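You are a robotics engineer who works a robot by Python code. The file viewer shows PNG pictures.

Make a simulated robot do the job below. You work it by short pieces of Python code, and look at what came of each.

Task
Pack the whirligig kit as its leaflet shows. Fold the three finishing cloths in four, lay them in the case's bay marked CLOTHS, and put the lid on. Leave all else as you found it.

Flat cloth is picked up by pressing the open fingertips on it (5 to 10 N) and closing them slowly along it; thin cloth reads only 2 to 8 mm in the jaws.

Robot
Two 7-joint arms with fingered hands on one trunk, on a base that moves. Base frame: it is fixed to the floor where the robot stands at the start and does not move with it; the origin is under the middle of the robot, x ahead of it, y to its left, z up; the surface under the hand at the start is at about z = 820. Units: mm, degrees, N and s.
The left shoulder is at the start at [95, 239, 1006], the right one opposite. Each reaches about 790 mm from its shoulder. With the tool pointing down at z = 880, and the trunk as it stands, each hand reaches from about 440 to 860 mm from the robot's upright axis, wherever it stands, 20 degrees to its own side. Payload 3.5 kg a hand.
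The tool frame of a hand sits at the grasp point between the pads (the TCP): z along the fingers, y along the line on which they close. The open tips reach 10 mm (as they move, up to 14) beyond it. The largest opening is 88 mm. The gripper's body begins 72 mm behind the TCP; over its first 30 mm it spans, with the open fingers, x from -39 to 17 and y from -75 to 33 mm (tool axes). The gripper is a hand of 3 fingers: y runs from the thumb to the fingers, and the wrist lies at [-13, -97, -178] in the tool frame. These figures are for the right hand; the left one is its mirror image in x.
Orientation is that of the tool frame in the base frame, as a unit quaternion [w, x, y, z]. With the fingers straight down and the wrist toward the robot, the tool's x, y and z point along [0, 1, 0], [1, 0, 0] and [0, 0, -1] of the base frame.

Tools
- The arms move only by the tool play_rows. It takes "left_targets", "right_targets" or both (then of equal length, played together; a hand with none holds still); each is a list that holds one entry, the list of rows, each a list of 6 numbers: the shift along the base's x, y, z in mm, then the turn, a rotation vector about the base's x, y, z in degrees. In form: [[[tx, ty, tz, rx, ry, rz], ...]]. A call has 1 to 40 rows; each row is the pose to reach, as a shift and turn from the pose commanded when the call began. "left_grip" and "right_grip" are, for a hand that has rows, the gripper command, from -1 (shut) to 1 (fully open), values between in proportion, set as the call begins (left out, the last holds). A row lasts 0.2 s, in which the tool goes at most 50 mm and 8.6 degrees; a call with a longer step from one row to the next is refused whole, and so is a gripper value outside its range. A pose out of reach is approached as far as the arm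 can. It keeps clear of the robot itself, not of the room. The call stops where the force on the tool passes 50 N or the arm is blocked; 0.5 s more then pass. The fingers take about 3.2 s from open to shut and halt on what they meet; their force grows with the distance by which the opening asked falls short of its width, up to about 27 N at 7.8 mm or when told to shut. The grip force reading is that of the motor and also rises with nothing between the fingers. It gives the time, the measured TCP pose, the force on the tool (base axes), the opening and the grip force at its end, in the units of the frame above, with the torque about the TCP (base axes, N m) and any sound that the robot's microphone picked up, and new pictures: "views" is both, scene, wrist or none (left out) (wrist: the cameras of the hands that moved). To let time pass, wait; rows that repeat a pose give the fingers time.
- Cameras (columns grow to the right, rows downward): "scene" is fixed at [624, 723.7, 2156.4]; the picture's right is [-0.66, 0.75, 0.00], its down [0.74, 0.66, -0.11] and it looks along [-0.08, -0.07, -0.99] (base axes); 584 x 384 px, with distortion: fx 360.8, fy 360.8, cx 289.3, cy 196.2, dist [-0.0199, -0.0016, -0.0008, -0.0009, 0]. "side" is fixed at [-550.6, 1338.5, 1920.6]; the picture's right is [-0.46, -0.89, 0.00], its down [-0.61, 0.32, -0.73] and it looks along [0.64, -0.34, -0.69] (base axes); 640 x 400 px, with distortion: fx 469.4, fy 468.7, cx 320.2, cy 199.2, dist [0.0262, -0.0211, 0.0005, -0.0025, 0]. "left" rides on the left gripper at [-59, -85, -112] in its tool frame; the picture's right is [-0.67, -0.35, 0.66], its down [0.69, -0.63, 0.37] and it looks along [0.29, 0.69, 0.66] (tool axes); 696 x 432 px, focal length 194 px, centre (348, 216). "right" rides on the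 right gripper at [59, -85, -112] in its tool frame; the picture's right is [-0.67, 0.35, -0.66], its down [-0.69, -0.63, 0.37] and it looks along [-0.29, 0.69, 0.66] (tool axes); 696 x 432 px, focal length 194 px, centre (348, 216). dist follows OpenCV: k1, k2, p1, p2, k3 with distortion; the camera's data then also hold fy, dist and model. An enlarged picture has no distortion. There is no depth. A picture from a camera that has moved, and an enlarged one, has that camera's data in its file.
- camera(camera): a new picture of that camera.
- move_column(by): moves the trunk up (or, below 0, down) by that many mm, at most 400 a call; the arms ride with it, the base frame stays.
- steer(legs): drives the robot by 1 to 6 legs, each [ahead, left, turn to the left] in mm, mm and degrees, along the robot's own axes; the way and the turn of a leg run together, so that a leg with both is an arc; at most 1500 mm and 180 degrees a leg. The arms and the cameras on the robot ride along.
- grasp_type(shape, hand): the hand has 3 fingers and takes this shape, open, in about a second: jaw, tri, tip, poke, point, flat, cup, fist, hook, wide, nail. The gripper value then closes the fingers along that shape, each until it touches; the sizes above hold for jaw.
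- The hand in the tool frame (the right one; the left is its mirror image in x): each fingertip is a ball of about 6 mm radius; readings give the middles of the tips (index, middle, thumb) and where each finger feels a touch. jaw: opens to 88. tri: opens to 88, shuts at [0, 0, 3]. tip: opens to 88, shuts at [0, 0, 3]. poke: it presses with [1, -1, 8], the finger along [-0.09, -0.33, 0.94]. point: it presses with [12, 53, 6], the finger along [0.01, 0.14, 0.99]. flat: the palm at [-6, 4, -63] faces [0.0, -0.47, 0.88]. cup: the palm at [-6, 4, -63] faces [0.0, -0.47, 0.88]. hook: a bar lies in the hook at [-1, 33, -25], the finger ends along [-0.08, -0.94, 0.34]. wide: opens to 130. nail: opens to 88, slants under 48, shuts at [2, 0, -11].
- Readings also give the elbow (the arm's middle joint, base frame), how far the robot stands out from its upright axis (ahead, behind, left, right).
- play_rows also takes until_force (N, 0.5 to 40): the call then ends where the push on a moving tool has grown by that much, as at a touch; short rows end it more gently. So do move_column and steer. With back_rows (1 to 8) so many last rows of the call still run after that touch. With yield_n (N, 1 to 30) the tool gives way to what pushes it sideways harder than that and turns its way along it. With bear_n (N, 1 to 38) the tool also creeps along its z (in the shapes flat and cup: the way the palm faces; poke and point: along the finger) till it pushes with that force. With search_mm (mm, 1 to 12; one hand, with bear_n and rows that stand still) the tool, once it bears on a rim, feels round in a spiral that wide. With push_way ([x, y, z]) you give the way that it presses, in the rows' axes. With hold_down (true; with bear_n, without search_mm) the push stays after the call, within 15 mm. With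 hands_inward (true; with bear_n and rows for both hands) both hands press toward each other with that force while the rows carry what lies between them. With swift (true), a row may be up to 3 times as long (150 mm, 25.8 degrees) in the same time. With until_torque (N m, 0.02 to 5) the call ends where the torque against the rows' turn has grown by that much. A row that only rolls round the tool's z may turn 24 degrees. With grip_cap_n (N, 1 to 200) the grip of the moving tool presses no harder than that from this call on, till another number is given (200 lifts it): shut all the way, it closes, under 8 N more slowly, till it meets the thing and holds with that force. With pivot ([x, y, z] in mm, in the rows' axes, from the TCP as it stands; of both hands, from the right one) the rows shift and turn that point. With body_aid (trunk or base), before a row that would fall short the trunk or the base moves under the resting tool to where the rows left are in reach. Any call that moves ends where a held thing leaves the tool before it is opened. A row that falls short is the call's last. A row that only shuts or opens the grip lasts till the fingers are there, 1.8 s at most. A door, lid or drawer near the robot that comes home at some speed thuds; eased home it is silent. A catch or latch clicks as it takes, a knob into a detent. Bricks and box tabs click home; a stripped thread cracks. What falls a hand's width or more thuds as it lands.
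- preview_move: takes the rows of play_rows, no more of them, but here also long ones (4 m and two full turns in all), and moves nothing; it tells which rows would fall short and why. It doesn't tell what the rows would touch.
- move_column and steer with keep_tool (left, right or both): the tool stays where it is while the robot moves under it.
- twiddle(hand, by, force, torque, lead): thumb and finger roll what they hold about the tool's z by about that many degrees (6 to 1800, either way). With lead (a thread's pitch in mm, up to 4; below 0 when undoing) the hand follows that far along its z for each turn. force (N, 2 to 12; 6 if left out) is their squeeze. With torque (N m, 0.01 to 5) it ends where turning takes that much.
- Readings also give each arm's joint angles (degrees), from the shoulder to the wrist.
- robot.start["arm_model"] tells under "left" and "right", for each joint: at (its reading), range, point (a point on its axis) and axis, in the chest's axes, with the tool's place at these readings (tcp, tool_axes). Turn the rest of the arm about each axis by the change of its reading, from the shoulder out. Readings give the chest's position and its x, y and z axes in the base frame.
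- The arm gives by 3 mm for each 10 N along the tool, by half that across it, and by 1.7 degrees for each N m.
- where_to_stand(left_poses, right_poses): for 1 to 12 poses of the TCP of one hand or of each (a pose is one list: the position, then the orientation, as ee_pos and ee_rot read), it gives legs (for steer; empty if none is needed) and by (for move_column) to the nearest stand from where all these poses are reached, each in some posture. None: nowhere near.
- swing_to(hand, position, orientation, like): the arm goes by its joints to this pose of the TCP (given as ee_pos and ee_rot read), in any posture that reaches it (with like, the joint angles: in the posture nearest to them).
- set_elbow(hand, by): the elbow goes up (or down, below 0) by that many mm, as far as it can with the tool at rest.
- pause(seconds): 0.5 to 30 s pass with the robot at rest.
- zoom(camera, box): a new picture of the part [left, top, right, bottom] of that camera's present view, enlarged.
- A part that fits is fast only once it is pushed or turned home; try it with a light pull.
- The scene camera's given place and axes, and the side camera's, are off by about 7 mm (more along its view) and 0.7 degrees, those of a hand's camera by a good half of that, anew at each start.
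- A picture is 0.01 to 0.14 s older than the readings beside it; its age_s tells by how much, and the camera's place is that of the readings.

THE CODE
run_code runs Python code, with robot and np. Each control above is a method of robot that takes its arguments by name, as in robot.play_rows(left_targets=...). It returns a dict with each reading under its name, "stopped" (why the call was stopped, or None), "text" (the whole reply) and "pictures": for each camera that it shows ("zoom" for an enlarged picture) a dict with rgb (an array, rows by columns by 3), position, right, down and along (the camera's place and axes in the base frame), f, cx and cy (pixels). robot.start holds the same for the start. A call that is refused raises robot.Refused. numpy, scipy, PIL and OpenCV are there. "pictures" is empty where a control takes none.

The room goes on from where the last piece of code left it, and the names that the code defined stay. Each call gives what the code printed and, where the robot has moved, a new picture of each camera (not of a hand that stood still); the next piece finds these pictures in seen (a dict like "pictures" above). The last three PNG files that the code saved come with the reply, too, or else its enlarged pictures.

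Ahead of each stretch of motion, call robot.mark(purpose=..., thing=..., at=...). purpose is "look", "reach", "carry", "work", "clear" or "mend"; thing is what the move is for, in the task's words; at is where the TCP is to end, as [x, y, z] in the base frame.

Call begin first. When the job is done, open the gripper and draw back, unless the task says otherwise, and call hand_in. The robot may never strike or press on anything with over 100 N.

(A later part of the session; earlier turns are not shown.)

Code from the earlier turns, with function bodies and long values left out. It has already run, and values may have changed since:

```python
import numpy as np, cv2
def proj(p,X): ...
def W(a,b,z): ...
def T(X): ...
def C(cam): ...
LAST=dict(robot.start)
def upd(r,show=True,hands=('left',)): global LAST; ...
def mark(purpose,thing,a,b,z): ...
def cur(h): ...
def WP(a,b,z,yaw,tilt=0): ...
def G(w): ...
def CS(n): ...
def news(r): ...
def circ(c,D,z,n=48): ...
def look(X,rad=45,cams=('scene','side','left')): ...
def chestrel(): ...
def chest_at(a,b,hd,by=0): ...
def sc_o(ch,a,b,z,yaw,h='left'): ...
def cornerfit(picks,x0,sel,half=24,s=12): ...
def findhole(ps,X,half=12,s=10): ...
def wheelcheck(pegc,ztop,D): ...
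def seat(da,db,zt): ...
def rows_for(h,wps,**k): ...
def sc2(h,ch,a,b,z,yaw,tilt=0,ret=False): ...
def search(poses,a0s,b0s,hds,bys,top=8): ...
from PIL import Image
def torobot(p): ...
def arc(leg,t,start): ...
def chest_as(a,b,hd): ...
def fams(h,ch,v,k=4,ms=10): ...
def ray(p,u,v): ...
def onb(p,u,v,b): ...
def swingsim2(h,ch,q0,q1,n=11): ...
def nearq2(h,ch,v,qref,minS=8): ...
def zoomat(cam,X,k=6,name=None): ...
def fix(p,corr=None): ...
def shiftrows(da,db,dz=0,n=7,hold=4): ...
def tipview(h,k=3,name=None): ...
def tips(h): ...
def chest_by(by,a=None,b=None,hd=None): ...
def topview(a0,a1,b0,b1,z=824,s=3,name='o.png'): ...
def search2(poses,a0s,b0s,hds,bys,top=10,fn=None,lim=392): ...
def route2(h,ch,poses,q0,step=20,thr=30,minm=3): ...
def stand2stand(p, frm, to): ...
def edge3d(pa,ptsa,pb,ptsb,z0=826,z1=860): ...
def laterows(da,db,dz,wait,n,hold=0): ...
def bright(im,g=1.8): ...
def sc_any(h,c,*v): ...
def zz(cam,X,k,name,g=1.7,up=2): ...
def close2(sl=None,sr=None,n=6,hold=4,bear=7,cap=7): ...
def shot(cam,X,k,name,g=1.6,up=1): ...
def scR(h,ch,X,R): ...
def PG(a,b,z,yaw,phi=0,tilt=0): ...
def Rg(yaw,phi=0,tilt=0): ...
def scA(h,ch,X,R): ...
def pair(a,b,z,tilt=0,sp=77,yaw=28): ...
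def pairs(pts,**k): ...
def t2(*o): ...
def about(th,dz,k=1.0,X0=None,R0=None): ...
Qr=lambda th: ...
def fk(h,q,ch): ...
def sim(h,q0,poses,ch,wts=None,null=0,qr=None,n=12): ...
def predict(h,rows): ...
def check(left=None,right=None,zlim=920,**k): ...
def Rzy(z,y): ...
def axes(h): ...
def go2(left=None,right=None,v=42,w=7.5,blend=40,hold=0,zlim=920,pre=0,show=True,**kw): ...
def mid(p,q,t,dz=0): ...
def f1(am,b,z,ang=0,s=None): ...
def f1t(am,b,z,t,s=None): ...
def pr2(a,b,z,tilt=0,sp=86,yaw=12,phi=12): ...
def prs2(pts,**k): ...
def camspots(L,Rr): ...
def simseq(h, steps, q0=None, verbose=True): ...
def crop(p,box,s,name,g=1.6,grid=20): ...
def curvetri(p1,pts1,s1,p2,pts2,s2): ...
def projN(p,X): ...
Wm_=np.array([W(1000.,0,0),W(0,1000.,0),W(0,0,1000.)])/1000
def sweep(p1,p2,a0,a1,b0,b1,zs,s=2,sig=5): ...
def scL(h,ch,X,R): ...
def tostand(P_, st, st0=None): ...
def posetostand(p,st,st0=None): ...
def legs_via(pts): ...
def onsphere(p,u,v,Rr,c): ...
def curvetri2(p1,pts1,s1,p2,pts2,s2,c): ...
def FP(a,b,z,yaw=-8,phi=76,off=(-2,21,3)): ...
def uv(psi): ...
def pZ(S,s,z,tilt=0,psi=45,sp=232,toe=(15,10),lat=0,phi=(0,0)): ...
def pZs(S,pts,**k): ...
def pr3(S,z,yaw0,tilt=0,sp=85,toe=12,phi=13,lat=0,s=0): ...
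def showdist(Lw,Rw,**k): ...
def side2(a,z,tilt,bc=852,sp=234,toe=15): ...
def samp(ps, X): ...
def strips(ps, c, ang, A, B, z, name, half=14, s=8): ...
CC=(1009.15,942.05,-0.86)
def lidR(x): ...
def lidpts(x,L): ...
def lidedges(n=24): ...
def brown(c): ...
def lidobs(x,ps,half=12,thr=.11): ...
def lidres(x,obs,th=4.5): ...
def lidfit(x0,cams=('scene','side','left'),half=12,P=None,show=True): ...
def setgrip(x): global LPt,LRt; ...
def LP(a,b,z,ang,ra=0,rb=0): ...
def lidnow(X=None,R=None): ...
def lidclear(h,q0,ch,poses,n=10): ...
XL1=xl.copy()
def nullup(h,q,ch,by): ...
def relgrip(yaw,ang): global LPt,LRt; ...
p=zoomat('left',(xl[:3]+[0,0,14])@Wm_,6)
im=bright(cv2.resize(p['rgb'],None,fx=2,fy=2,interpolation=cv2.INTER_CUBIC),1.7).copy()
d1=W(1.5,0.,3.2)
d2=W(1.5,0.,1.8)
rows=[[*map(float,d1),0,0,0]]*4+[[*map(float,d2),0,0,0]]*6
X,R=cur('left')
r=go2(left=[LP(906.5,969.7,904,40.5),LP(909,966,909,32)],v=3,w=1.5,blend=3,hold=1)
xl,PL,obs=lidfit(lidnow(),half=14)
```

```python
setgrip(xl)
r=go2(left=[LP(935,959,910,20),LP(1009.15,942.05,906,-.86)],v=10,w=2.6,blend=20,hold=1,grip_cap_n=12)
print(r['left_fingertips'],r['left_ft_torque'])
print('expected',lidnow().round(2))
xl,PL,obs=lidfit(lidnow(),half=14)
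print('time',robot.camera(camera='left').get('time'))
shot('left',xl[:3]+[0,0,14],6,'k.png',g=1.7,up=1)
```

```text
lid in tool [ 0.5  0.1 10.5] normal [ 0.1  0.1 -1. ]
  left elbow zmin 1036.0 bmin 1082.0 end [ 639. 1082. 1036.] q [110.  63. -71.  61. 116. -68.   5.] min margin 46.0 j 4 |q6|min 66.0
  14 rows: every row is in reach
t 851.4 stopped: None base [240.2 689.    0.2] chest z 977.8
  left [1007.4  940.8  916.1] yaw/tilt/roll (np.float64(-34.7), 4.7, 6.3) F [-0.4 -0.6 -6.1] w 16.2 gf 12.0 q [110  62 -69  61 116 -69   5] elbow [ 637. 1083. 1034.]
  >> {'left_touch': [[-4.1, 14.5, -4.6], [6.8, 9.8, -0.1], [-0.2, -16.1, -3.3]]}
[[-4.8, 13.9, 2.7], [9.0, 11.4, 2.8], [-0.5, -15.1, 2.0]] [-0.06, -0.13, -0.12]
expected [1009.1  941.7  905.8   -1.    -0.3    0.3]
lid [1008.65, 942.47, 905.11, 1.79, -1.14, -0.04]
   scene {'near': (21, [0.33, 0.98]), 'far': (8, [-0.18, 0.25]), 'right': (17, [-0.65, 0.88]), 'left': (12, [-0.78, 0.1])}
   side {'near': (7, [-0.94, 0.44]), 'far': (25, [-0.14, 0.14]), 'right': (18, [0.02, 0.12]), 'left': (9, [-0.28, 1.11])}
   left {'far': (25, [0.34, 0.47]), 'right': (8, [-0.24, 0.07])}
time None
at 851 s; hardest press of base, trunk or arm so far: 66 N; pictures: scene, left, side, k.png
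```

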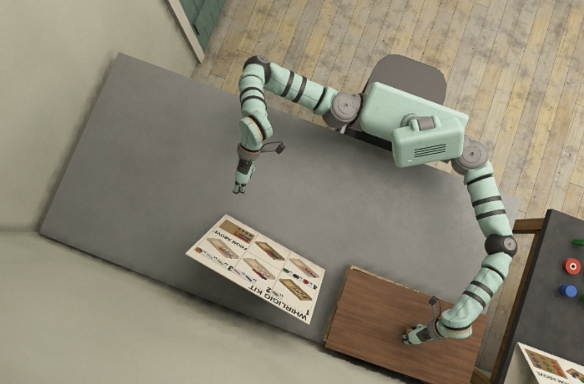

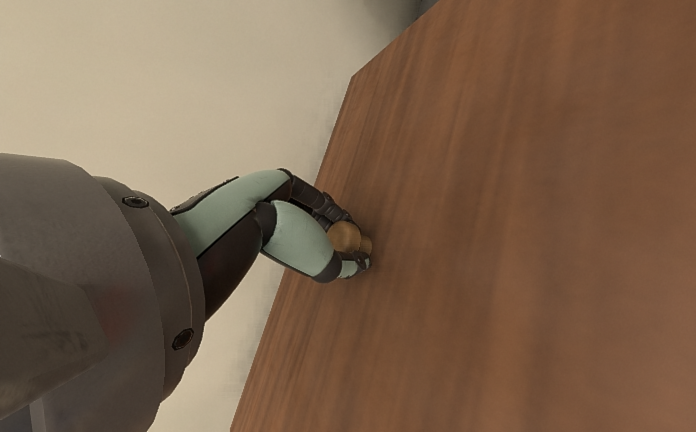

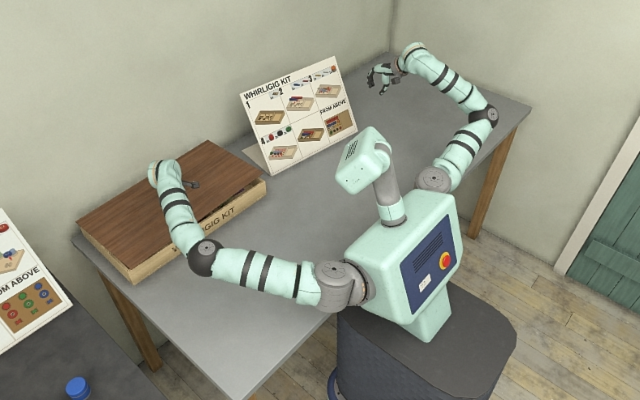

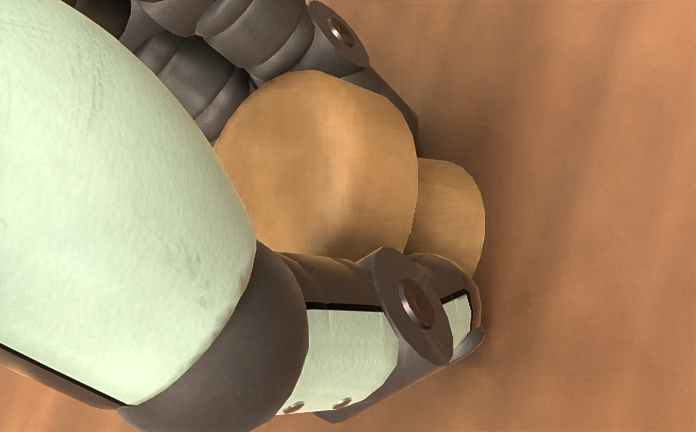

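```python
setgrip(xl)
r=go2(left=[LP(1009.15,942.05,902,-.86),LP(1009.15,942.05,896.5,-.86)],v=1.6,w=.6,blend=2,hold=2)
print(r['left_fingertips'],r['left_ft_torque'],r.get('left_mean force'))
print('expected',lidnow().round(2))
xl,PL,obs=lidfit(lidnow(),half=10)
strips(PL['scene'],CC[:2],CC[2],276.3,506.1,xl[2]-1,'x.png')
shot('side',(900,1150,880),6,'s1.png',g=1.3,up=1); shot('side',(900,720,880),6,'s2.png',g=1.3,up=1)
```

```text
lid in tool [ 0.8 -0.8 11.1] normal [ 0.1  0.1 -1. ]
  left elbow zmin 1029.0 bmin 1079.0 end [ 642. 1080. 1029.] q [109.  62. -69.  60. 117. -69.   2.] min margin 47.0 j 5 |q6|min 69.0
  10 rows: every row is in reach
t 853.9 stopped: None base [240.2 689.    0.2] chest z 977.8
  left [1008.6  940.3  908.3] yaw/tilt/roll (np.float64(-37.3), 4.0, 7.4) F [-0.3  0.6 -6.7] w 15.1 gf 11.7 q [109  62 -69  60 117 -69   2] elbow [ 639. 1081. 1030.]
  >> {'left_touch': [[-4.0, 13.2, -5.0], [5.7, 8.1, 4.8], [0.8, -15.5, -2.7]]}
[[-5.6, 13.3, 2.3], [9.0, 9.8, 3.1], [1.5, -15.2, 1.4]] [0.09, -0.25, -0.39] [-0.56, 0.7, -6.75]
expected [1010.   942.2  897.4   -0.7    0.1   -0.1]
lid [1009.82, 941.94, 896.98, -3.34, -0.33, 1.18]
   scene {'near': (23, [0.0, 0.92]), 'far': (17, [-0.39, 0.29]), 'right': (15, [-1.05, 0.42]), 'left': (11, [-0.93, 0.17])}
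   side {'near': (6, [-0.75, 0.37]), 'far': (25, [-0.12, 0.07]), 'right': (18, [-0.04, 0.2]), 'left': (9, [-0.28, 0.52])}
   left {'far': (26, [0.1, 0.27]), 'right': (8, [0.18, 0.1]), 'left': (1, [0.14, 0.0])}
at 854 s; hardest press of base, trunk or arm so far: 66 N; pictures: scene, left, side, x.png, s1.png, s2.png
```

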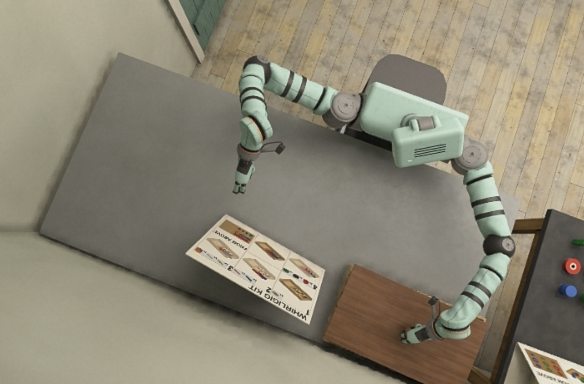

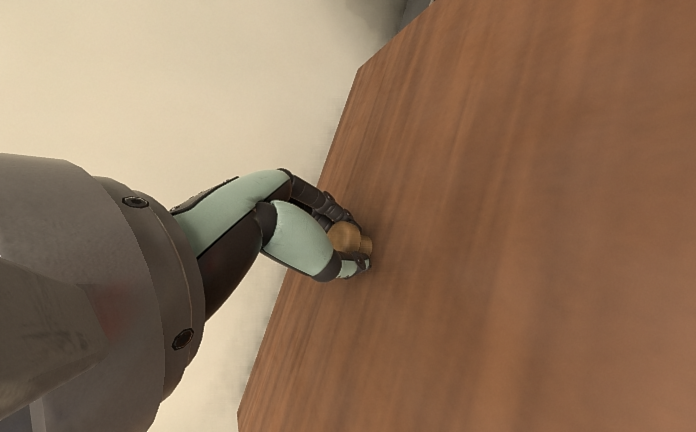

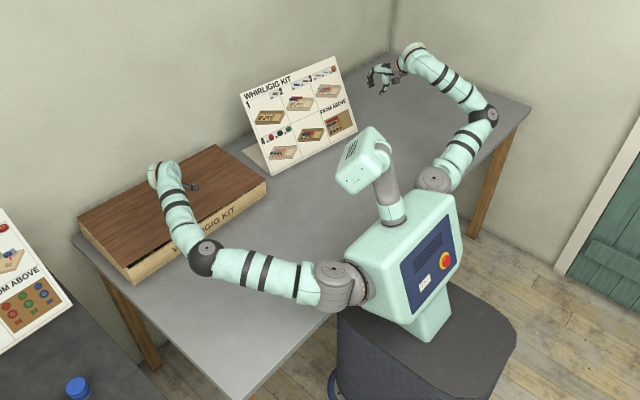

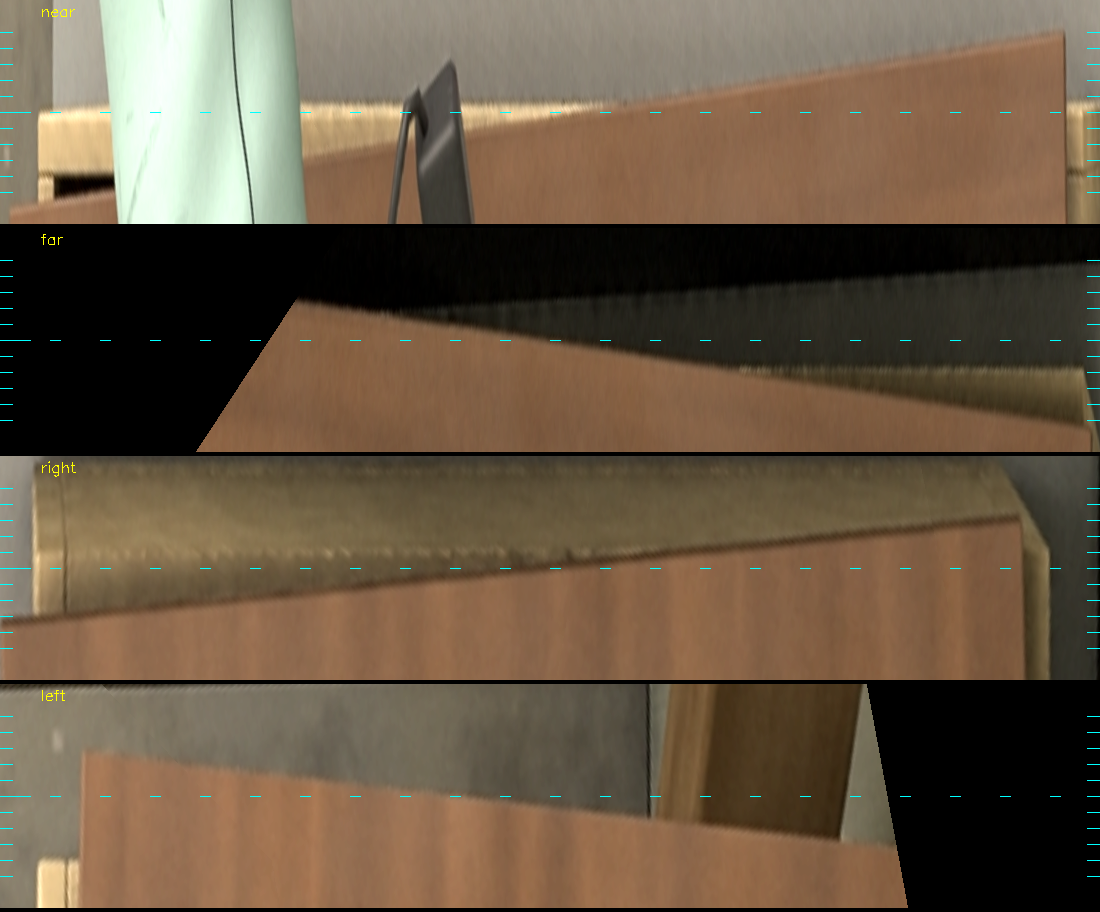

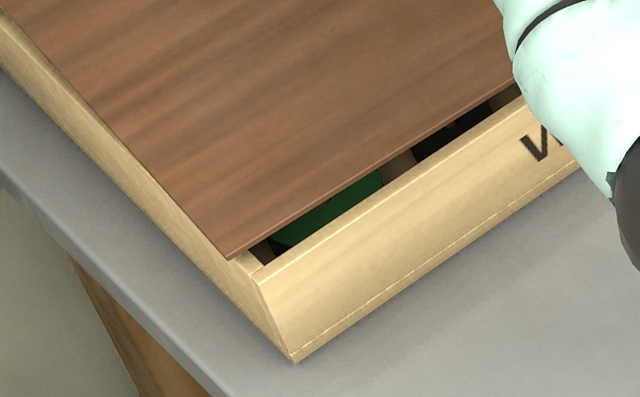

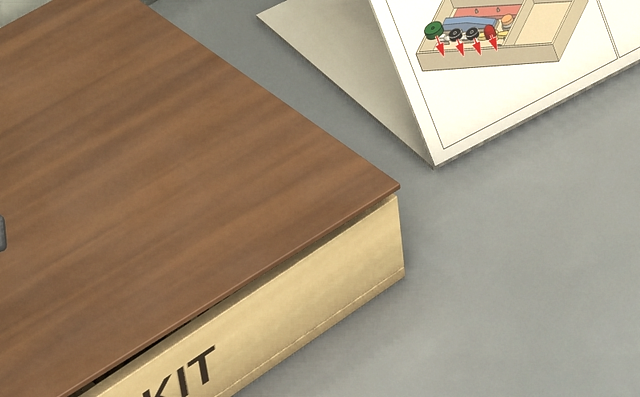

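```python
import io,contextlib
for i in range(3):
    r=robot.pause(seconds=.5); upd(r,False)
    xl,PL,obs=lidfit(xl,half=12,show=False)
    print(r['time'],[round(float(v),2) for v in xl],r['left_fingertips'],r.get('left_mean force'),r['left_grip_force'])
```

```text
854.4 [1009.86, 942.05, 896.88, -2.79, -0.35, 1.16] [[-5.6, 13.3, 2.3], [9.0, 9.8, 3.1], [1.5, -15.2, 1.4]] [-0.56, 0.71, -6.76] 12.5
854.9 [1009.81, 941.79, 896.62, -2.09, -0.38, 1.07] [[-5.6, 13.3, 2.3], [9.0, 9.8, 3.1], [1.5, -15.2, 1.4]] [-0.56, 0.7, -6.73] 12.0
855.4 [1009.77, 941.66, 896.53, -2.07, -0.36, 1.02] [[-5.6, 13.3, 2.3], [9.0, 9.8, 3.1], [1.5, -15.2, 1.4]] [-0.55, 0.73, -6.74] 13.0
at 855 s; hardest press of base, trunk or arm so far: 66 N; pictures: scene, side, 2792_zoom.png, 2793_zoom.png, 2794_zoom.png
```

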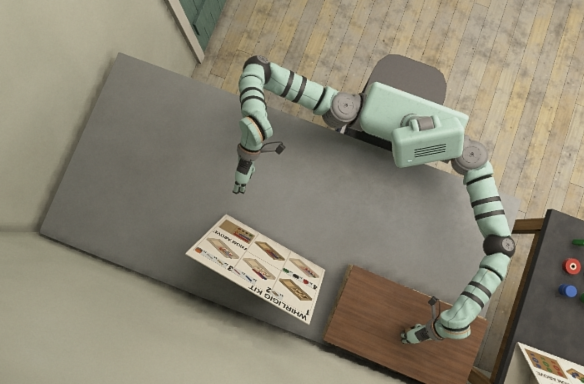

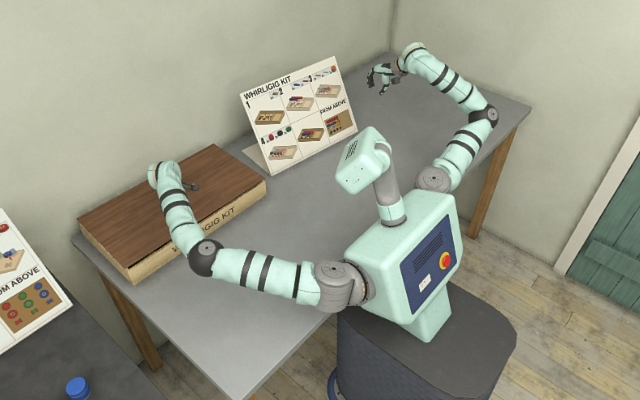

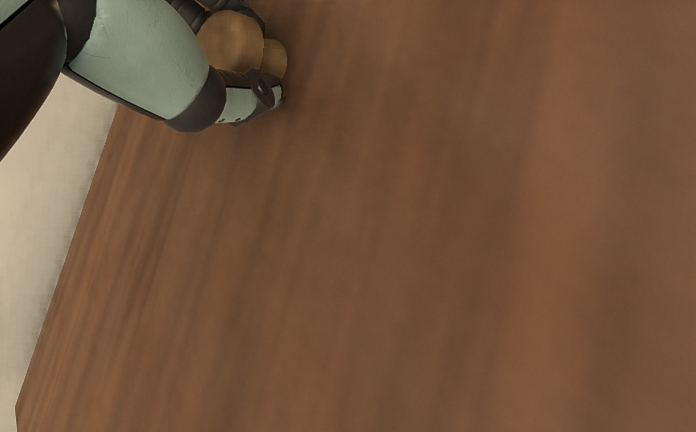

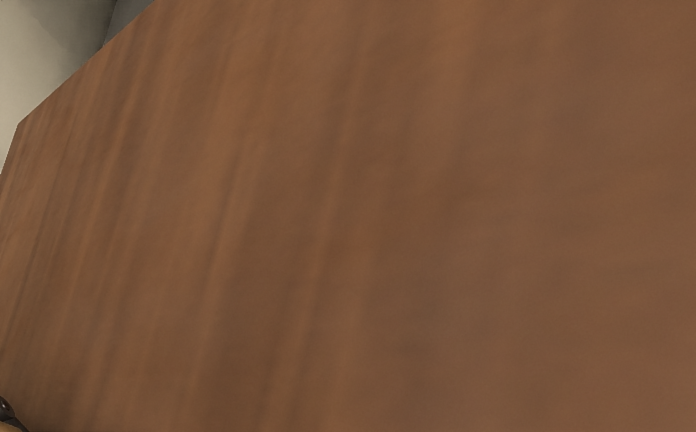

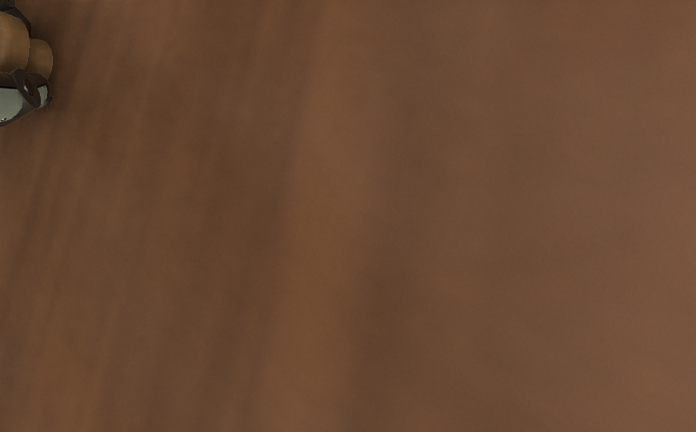

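```python
for i in range(2):
    r=robot.pause(seconds=.6); upd(r,False)
    xl,PL,obs=lidfit(xl,half=12,show=False)
    print(r['time'],[round(float(v),2) for v in xl],r.get('left_mean force'),r['left_grip_force'])
strips(PL['scene'],CC[:2],CC[2],276.3,506.1,xl[2]-1,'x.png')
```

```text
856.0 [1009.77, 941.69, 896.52, -2.07, -0.36, 1.03] [-0.55, 0.74, -6.73] 12.5
856.6 [1009.78, 941.66, 896.52, -2.07, -0.36, 1.04] [-0.56, 0.73, -6.74] 12.0
at 857 s; hardest press of base, trunk or arm so far: 66 N; pictures: scene, side, x.png
```

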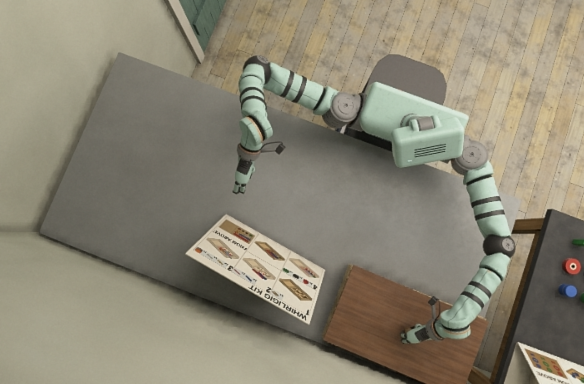

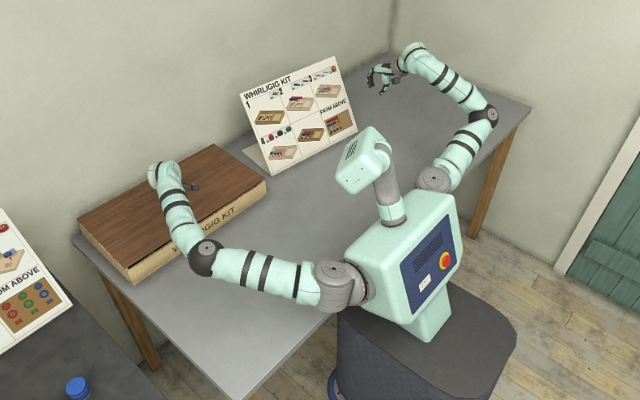

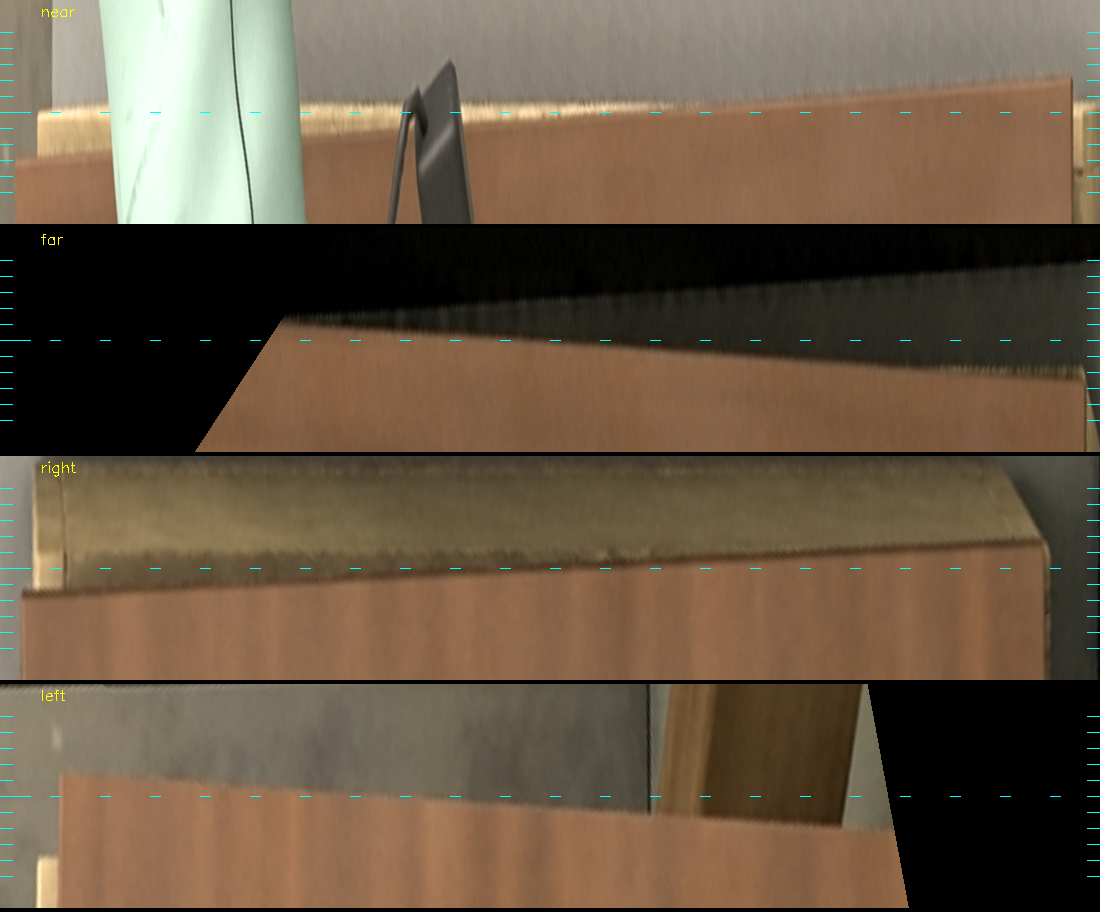

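```python
def lidmove(d,rot,n=6,hold=3,**kw):
    X,R=cur('left'); pv=xl[:3]@Wm_-X
    d=np.array(d,float)@Wm_; rv=np.array(rot,float)@Wm_
    f=[(.5-.5*np.cos(np.pi*min(1,(i+1)/n))) for i in range(n+hold)]
    r=robot.play_rows(left_targets=[[[*map(float,d*k),*map(float,rv*k)] for k in f]],pivot=[float(v) for v in pv],**kw); upd(r); news(r); return r
r=lidmove([-.6,.3,0],[.36,-1.0,.8],n=8,hold=3)
xl,PL,obs=lidfit(xl,half=12,show=False); print(r['time'],[round(float(v),2) for v in xl],r.get('left_mean force'))
strips(PL['scene'],CC[:2],CC[2],276.3,506.1,xl[2]-1,'x.png')
```

```text
t 858.9 stopped: None base [240.2 689.    0.2] chest z 977.8
  left [1007.   940.3  907.9] yaw/tilt/roll (np.float64(-36.5), 4.8, 8.3) F [ 0.3 -0.7 -7.4] w 15.7 gf 12.0 q [109  63 -69  62 114 -67   4] elbow [ 636. 1087. 1030.]
  >> {'left_touch': [[-4.0, 14.1, -3.4], [7.1, 7.7, 6.5], [-0.1, -15.9, -3.5]], 'hardest press of base, trunk or arm so far': '66 N'}
858.9 [1008.35, 941.28, 896.28, -1.07, -1.66, 0.73] [0.5, -0.61, -7.31]
at 859 s; hardest press of base, trunk or arm so far: 66 N; pictures: scene, side, x.png
```

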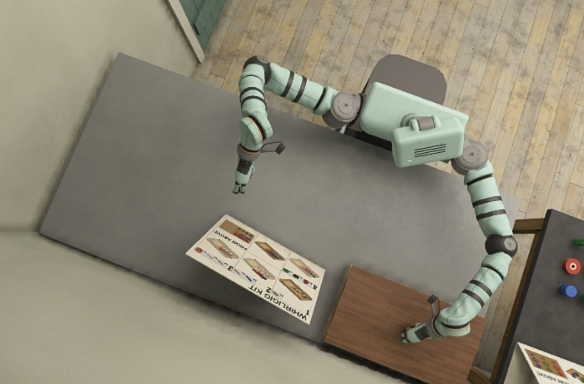

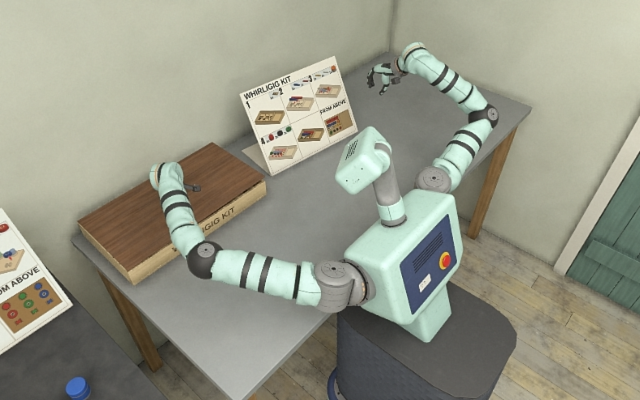

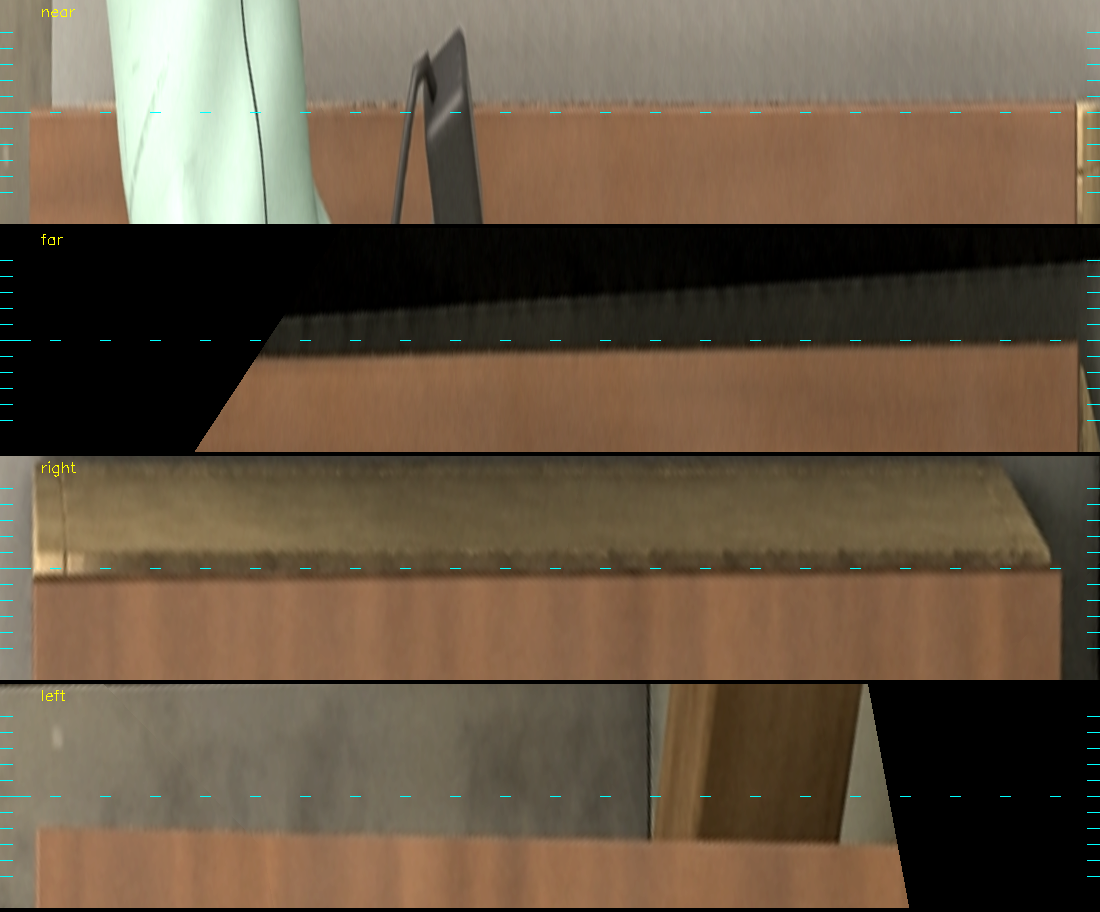

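```python
mark('work','lid',1007,940.5,896)
r=lidmove([.6,.5,-13],[.8,-.3,.15],n=10,hold=2,until_force=18)
xl,PL,obs=lidfit(np.r_[xl[:2],888,xl[3],0,0],half=12,show=True); print(r['time'],[round(float(v),2) for v in xl],r.get('left_mean force'))
print([l for l in r['text'].split('\n') if 'sound' in l or 'click' in l])
strips(PL['scene'],CC[:2],CC[2],276.3,506.1,xl[2]-1,'x.png')
shot('side',(900,1150,880),6,'s1.png',g=1.3,up=1); shot('side',(900,720,880),6,'s2.png',g=1.3,up=1)
```

```text
t 861.5 stopped: None base [240.2 689.    0.2] chest z 978.0
  left [1007.9  940.5  896.8] yaw/tilt/roll (np.float64(-36.5), 4.4, 9.0) F [ 1.3 -0.8  0.3] w 16.0 gf 12.3 q [108  63 -69  63 113 -66   4] elbow [ 636. 1087. 1025.]
  >> {'left_touch': [[-3.8, 14.6, -3.2], [8.2, 12.4, -0.8], [0.8, -15.6, 0.5]], 'hardest press of base, trunk or arm so far': '66 N'}
lid [1009.28, 941.76, 886.36, -1.12, 0.04, 0.28]
   scene {'near': (20, [-0.4, 0.14]), 'far': (23, [-0.51, 0.11]), 'right': (18, [-0.91, 0.61]), 'left': (12, [-0.62, 0.14])}
   side {'near': (27, [-0.13, 0.22]), 'far': (25, [-0.11, 0.07]), 'right': (18, [-0.33, 0.32]), 'left': (17, [-0.3, 0.17])}
   left {'far': (25, [0.16, 0.23]), 'right': (8, [0.22, 0.17])}
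861.5 [1009.28, 941.76, 886.36, -1.12, 0.04, 0.28] [1.29, -0.53, -0.29]
[]
at 862 s; hardest press of base, trunk or arm so far: 66 N; pictures: scene, left, side, x.png, s1.png, s2.png
```

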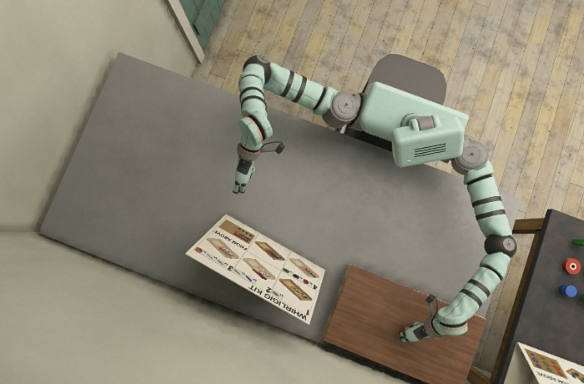

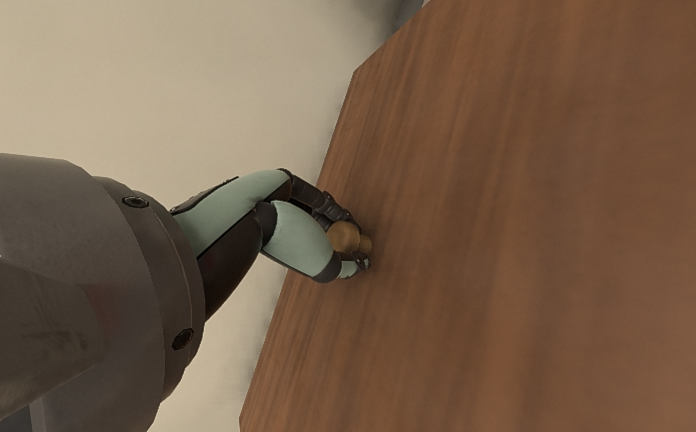

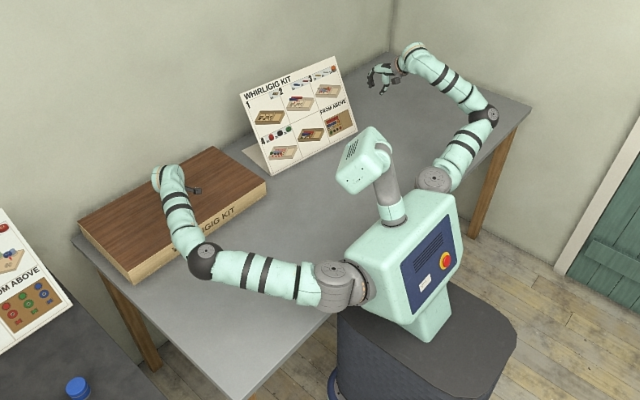

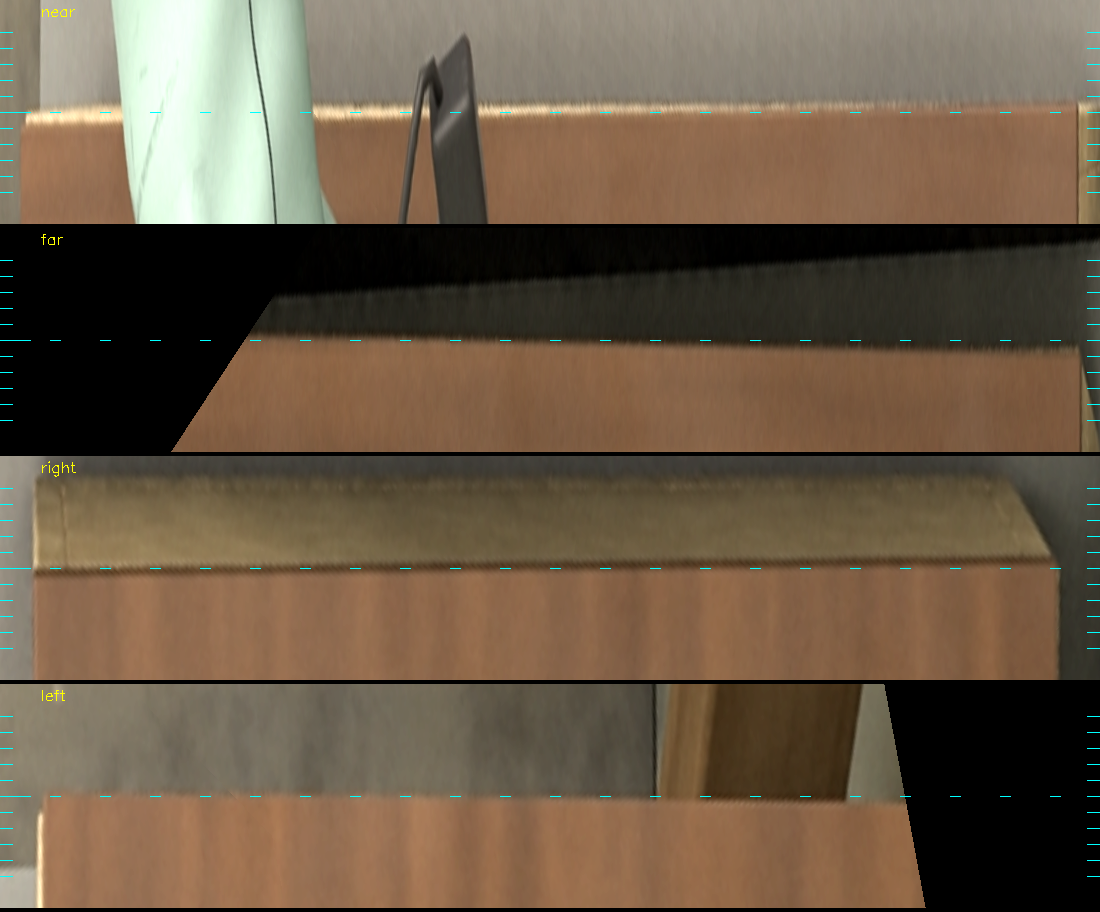

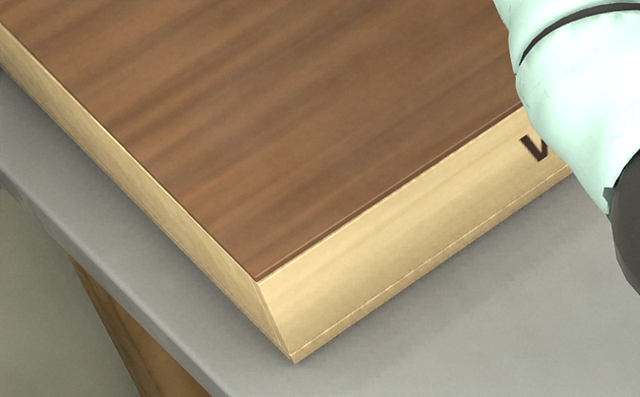

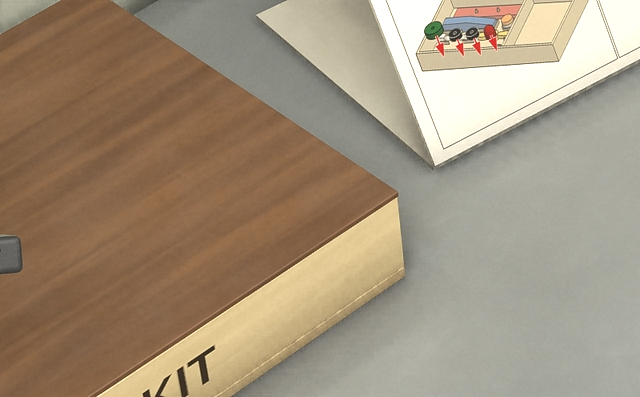

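```python
r=lidmove([0,0,-9],[0,0,0],n=7,hold=2,until_force=14)
xs=xl.copy(); xl,PL,obs=lidfit(xl,half=8,show=False); print([round(float(v),2) for v in xl],r['left_force'])
```

```text
t 863.5 stopped: stopped in row 7 (left hand): the force on the tool changed by as much as was asked; the commanded pose now lies on the row's line, as far along as the tool got base [240.2 689.    0.2] chest z 977.7
  left [1007.4  940.1  896.7] yaw/tilt/roll (np.float64(-36.6), 4.3, 9.1) F [-0.4 -2.7  0.9] w 16.0 gf 12.0 q [108  62 -69  63 113 -66   4] elbow [ 637. 1087. 1024.]
  >> {'left_touch': [[-4.4, 13.1, -3.5], [8.8, 12.8, -0.6], [-0.3, -16.3, 1.5]], 'hardest press of base, trunk or arm so far': '66 N', 'stopped in row 7 (left hand)': "the force on the tool changed by as much as was asked; the commanded pose now lies on the row's line, as far along as the tool got"}
[1009.31, 941.76, 886.35, -1.13, 0.04, 0.29] [0.6, -2.7, 0.9]
at 863 s; hardest press of base, trunk or arm so far: 66 N; pictures: scene, side, 2892_zoom.png, 2893_zoom.png, 2894_zoom.png
```

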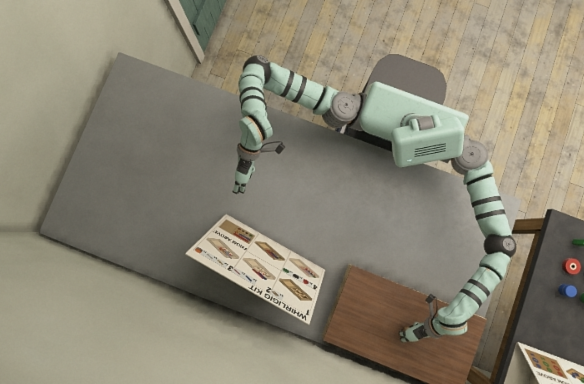

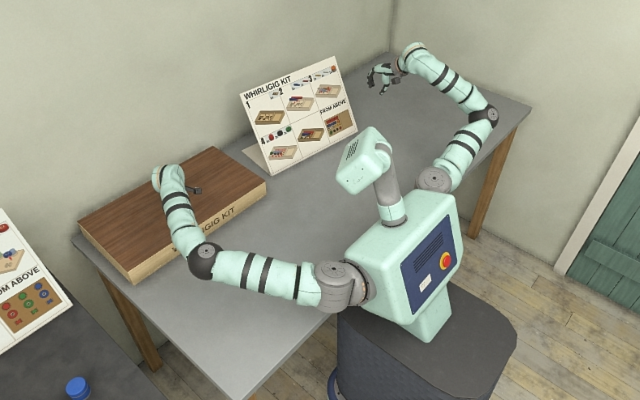

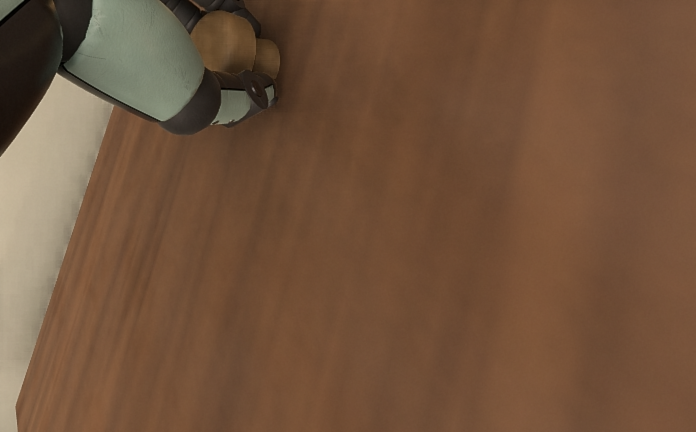

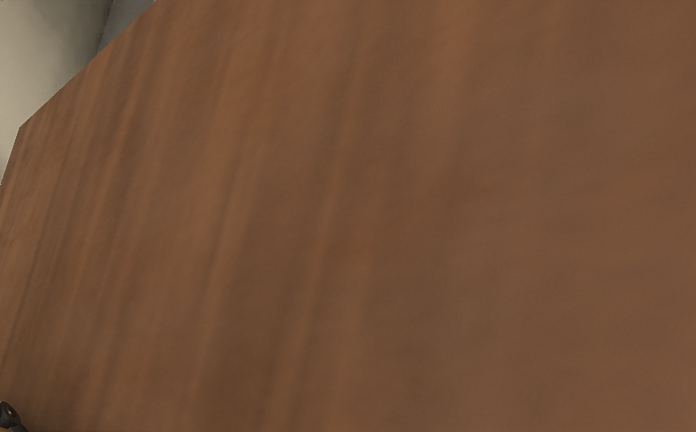

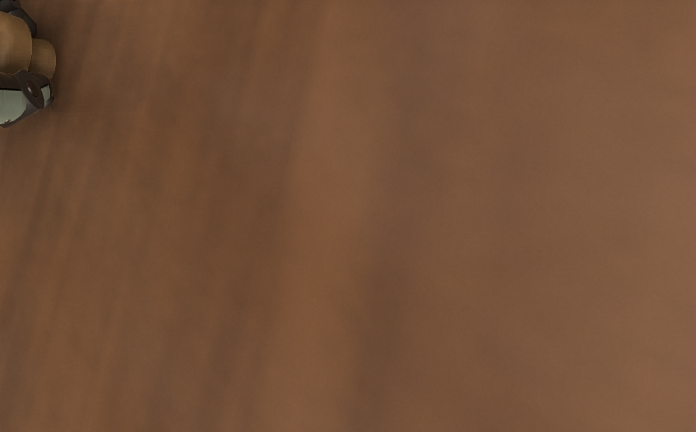

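```python
mark('clear','lid',790,930,1050)
rows=[[0,0,z,0,0,0] for z in (0,.5,1.5,3,4.5,6,8)]
r=robot.play_rows(left_targets=[rows],left_grip=G(56)); upd(r); news(r)
if r['left_grip_width']>46 and not any(r.get('left_touch') or []):
    X0,R0=cur('left')
    r=go2(left=[(X0+np.array([0,0,60.]),R0),WP(790,930,1050,-25,8)],v=32,w=5,blend=30)
```

```text
t 867.0 stopped: None base [240.2 689.    0.2] chest z 977.9
  left [1007.7  941.2  903.5] yaw/tilt/roll (np.float64(-36.6), 4.5, 9.1) F [-0.5 -0.4 -1.4] w 56.8 gf 0.2 q [108  62 -69  62 113 -67   3] elbow [ 637. 1087. 1027.]
  >> {'hardest press of base, trunk or arm so far': '66 N'}
  left elbow zmin 1029.0 bmin 1076.0 end [ 501. 1177. 1097.] q [126.  95. -67. 111. 126. -84.  50.] min margin 33.0 j 4 |q6|min 68.0
  11 rows: every row is in reach
t 869.6 stopped: None base [240.2 689.    0.2] chest z 977.9
  left [ 789.4  929.6 1049.2] yaw/tilt/roll (np.float64(-24.9), 7.8, 0.3) F [ 0.2 -1.6 -0.8] w 56.8 gf 0.1 q [125  95 -65 111 126 -84  50] elbow [ 499. 1180. 1095.]
at 870 s; hardest press of base, trunk or arm so far: 66 N; pictures: scene, left, side
```

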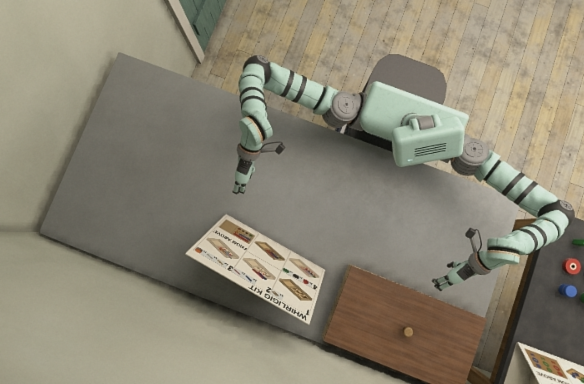

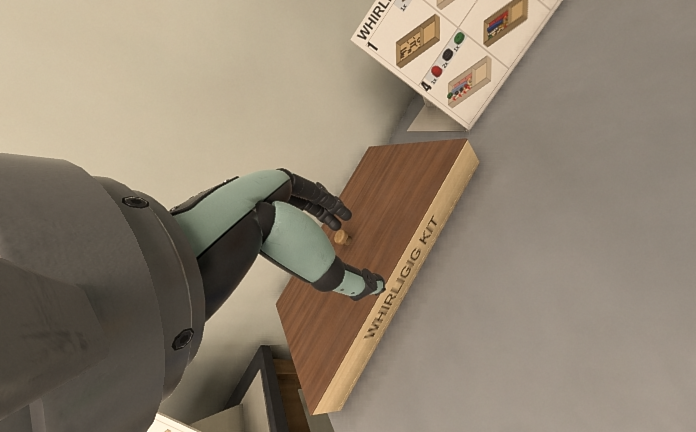

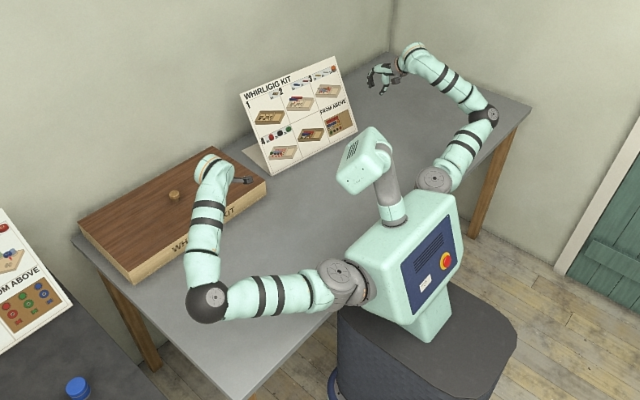

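```python
xl,PL,obs=lidfit(xl,half=8,show=True)
print(lidpts(xl,[[a,b,0] for a in(-138,138) for b in(-253,253)]).round(1))
a=shot('left',(872,760,875),5,'l1.png',g=1.4); b=shot('left',(875,1150,875),5,'l2.png',g=1.4)
c=shot('side',(1000,1190,875),4,'s1.png',g=1.3)
Image.fromarray(np.vstack([np.array(Image.open('l1.png')),np.array(Image.open('l2.png'))])).save('l.png')
s0=robot.start['pictures']; rows=[]
for cam in ('scene','side'):
    n=C(cam)['rgb']; o=s0[cam]['rgb']; im=np.hstack([o,n]); rows.append(cv2.resize(im,(1400,int(im.shape[0]*1400/im.shape[1]))))
Image.fromarray(bright(np.vstack(rows),1.2)).save('cmp.png')
Image.open('s1.png').save('s1b.png'); Image.open('l.png').save('lb.png'); Image.open('cmp.png').save('cmpb.png')
```

```text
lid [1009.18, 941.87, 885.91, -0.76, 0.01, 0.31]
   scene {'near': (27, [-0.15, 0.25]), 'far': (25, [-0.57, 0.11]), 'right': (17, [-1.21, 0.65]), 'left': (12, [-0.31, 0.27])}
   side {'near': (23, [-0.27, 0.16]), 'far': (33, [0.11, 0.17]), 'right': (18, [-0.2, 0.2]), 'left': (18, [-0.34, 0.11])}
   left {'near': (31, [-0.0, 0.1]), 'far': (18, [-0.05, 0.19]), 'right': (18, [-0.07, 0.27]), 'left': (14, [-0.21, 0.23])}
[[ 867.9  690.7  886.6]
 [ 874.5 1196.7  886.7]
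 [1143.8  687.1  885.1]
 [1150.5 1193.   885.2]]
at 870 s; hardest press of base, trunk or arm so far: 66 N; pictures: s1b.png, lb.png, cmpb.png
```

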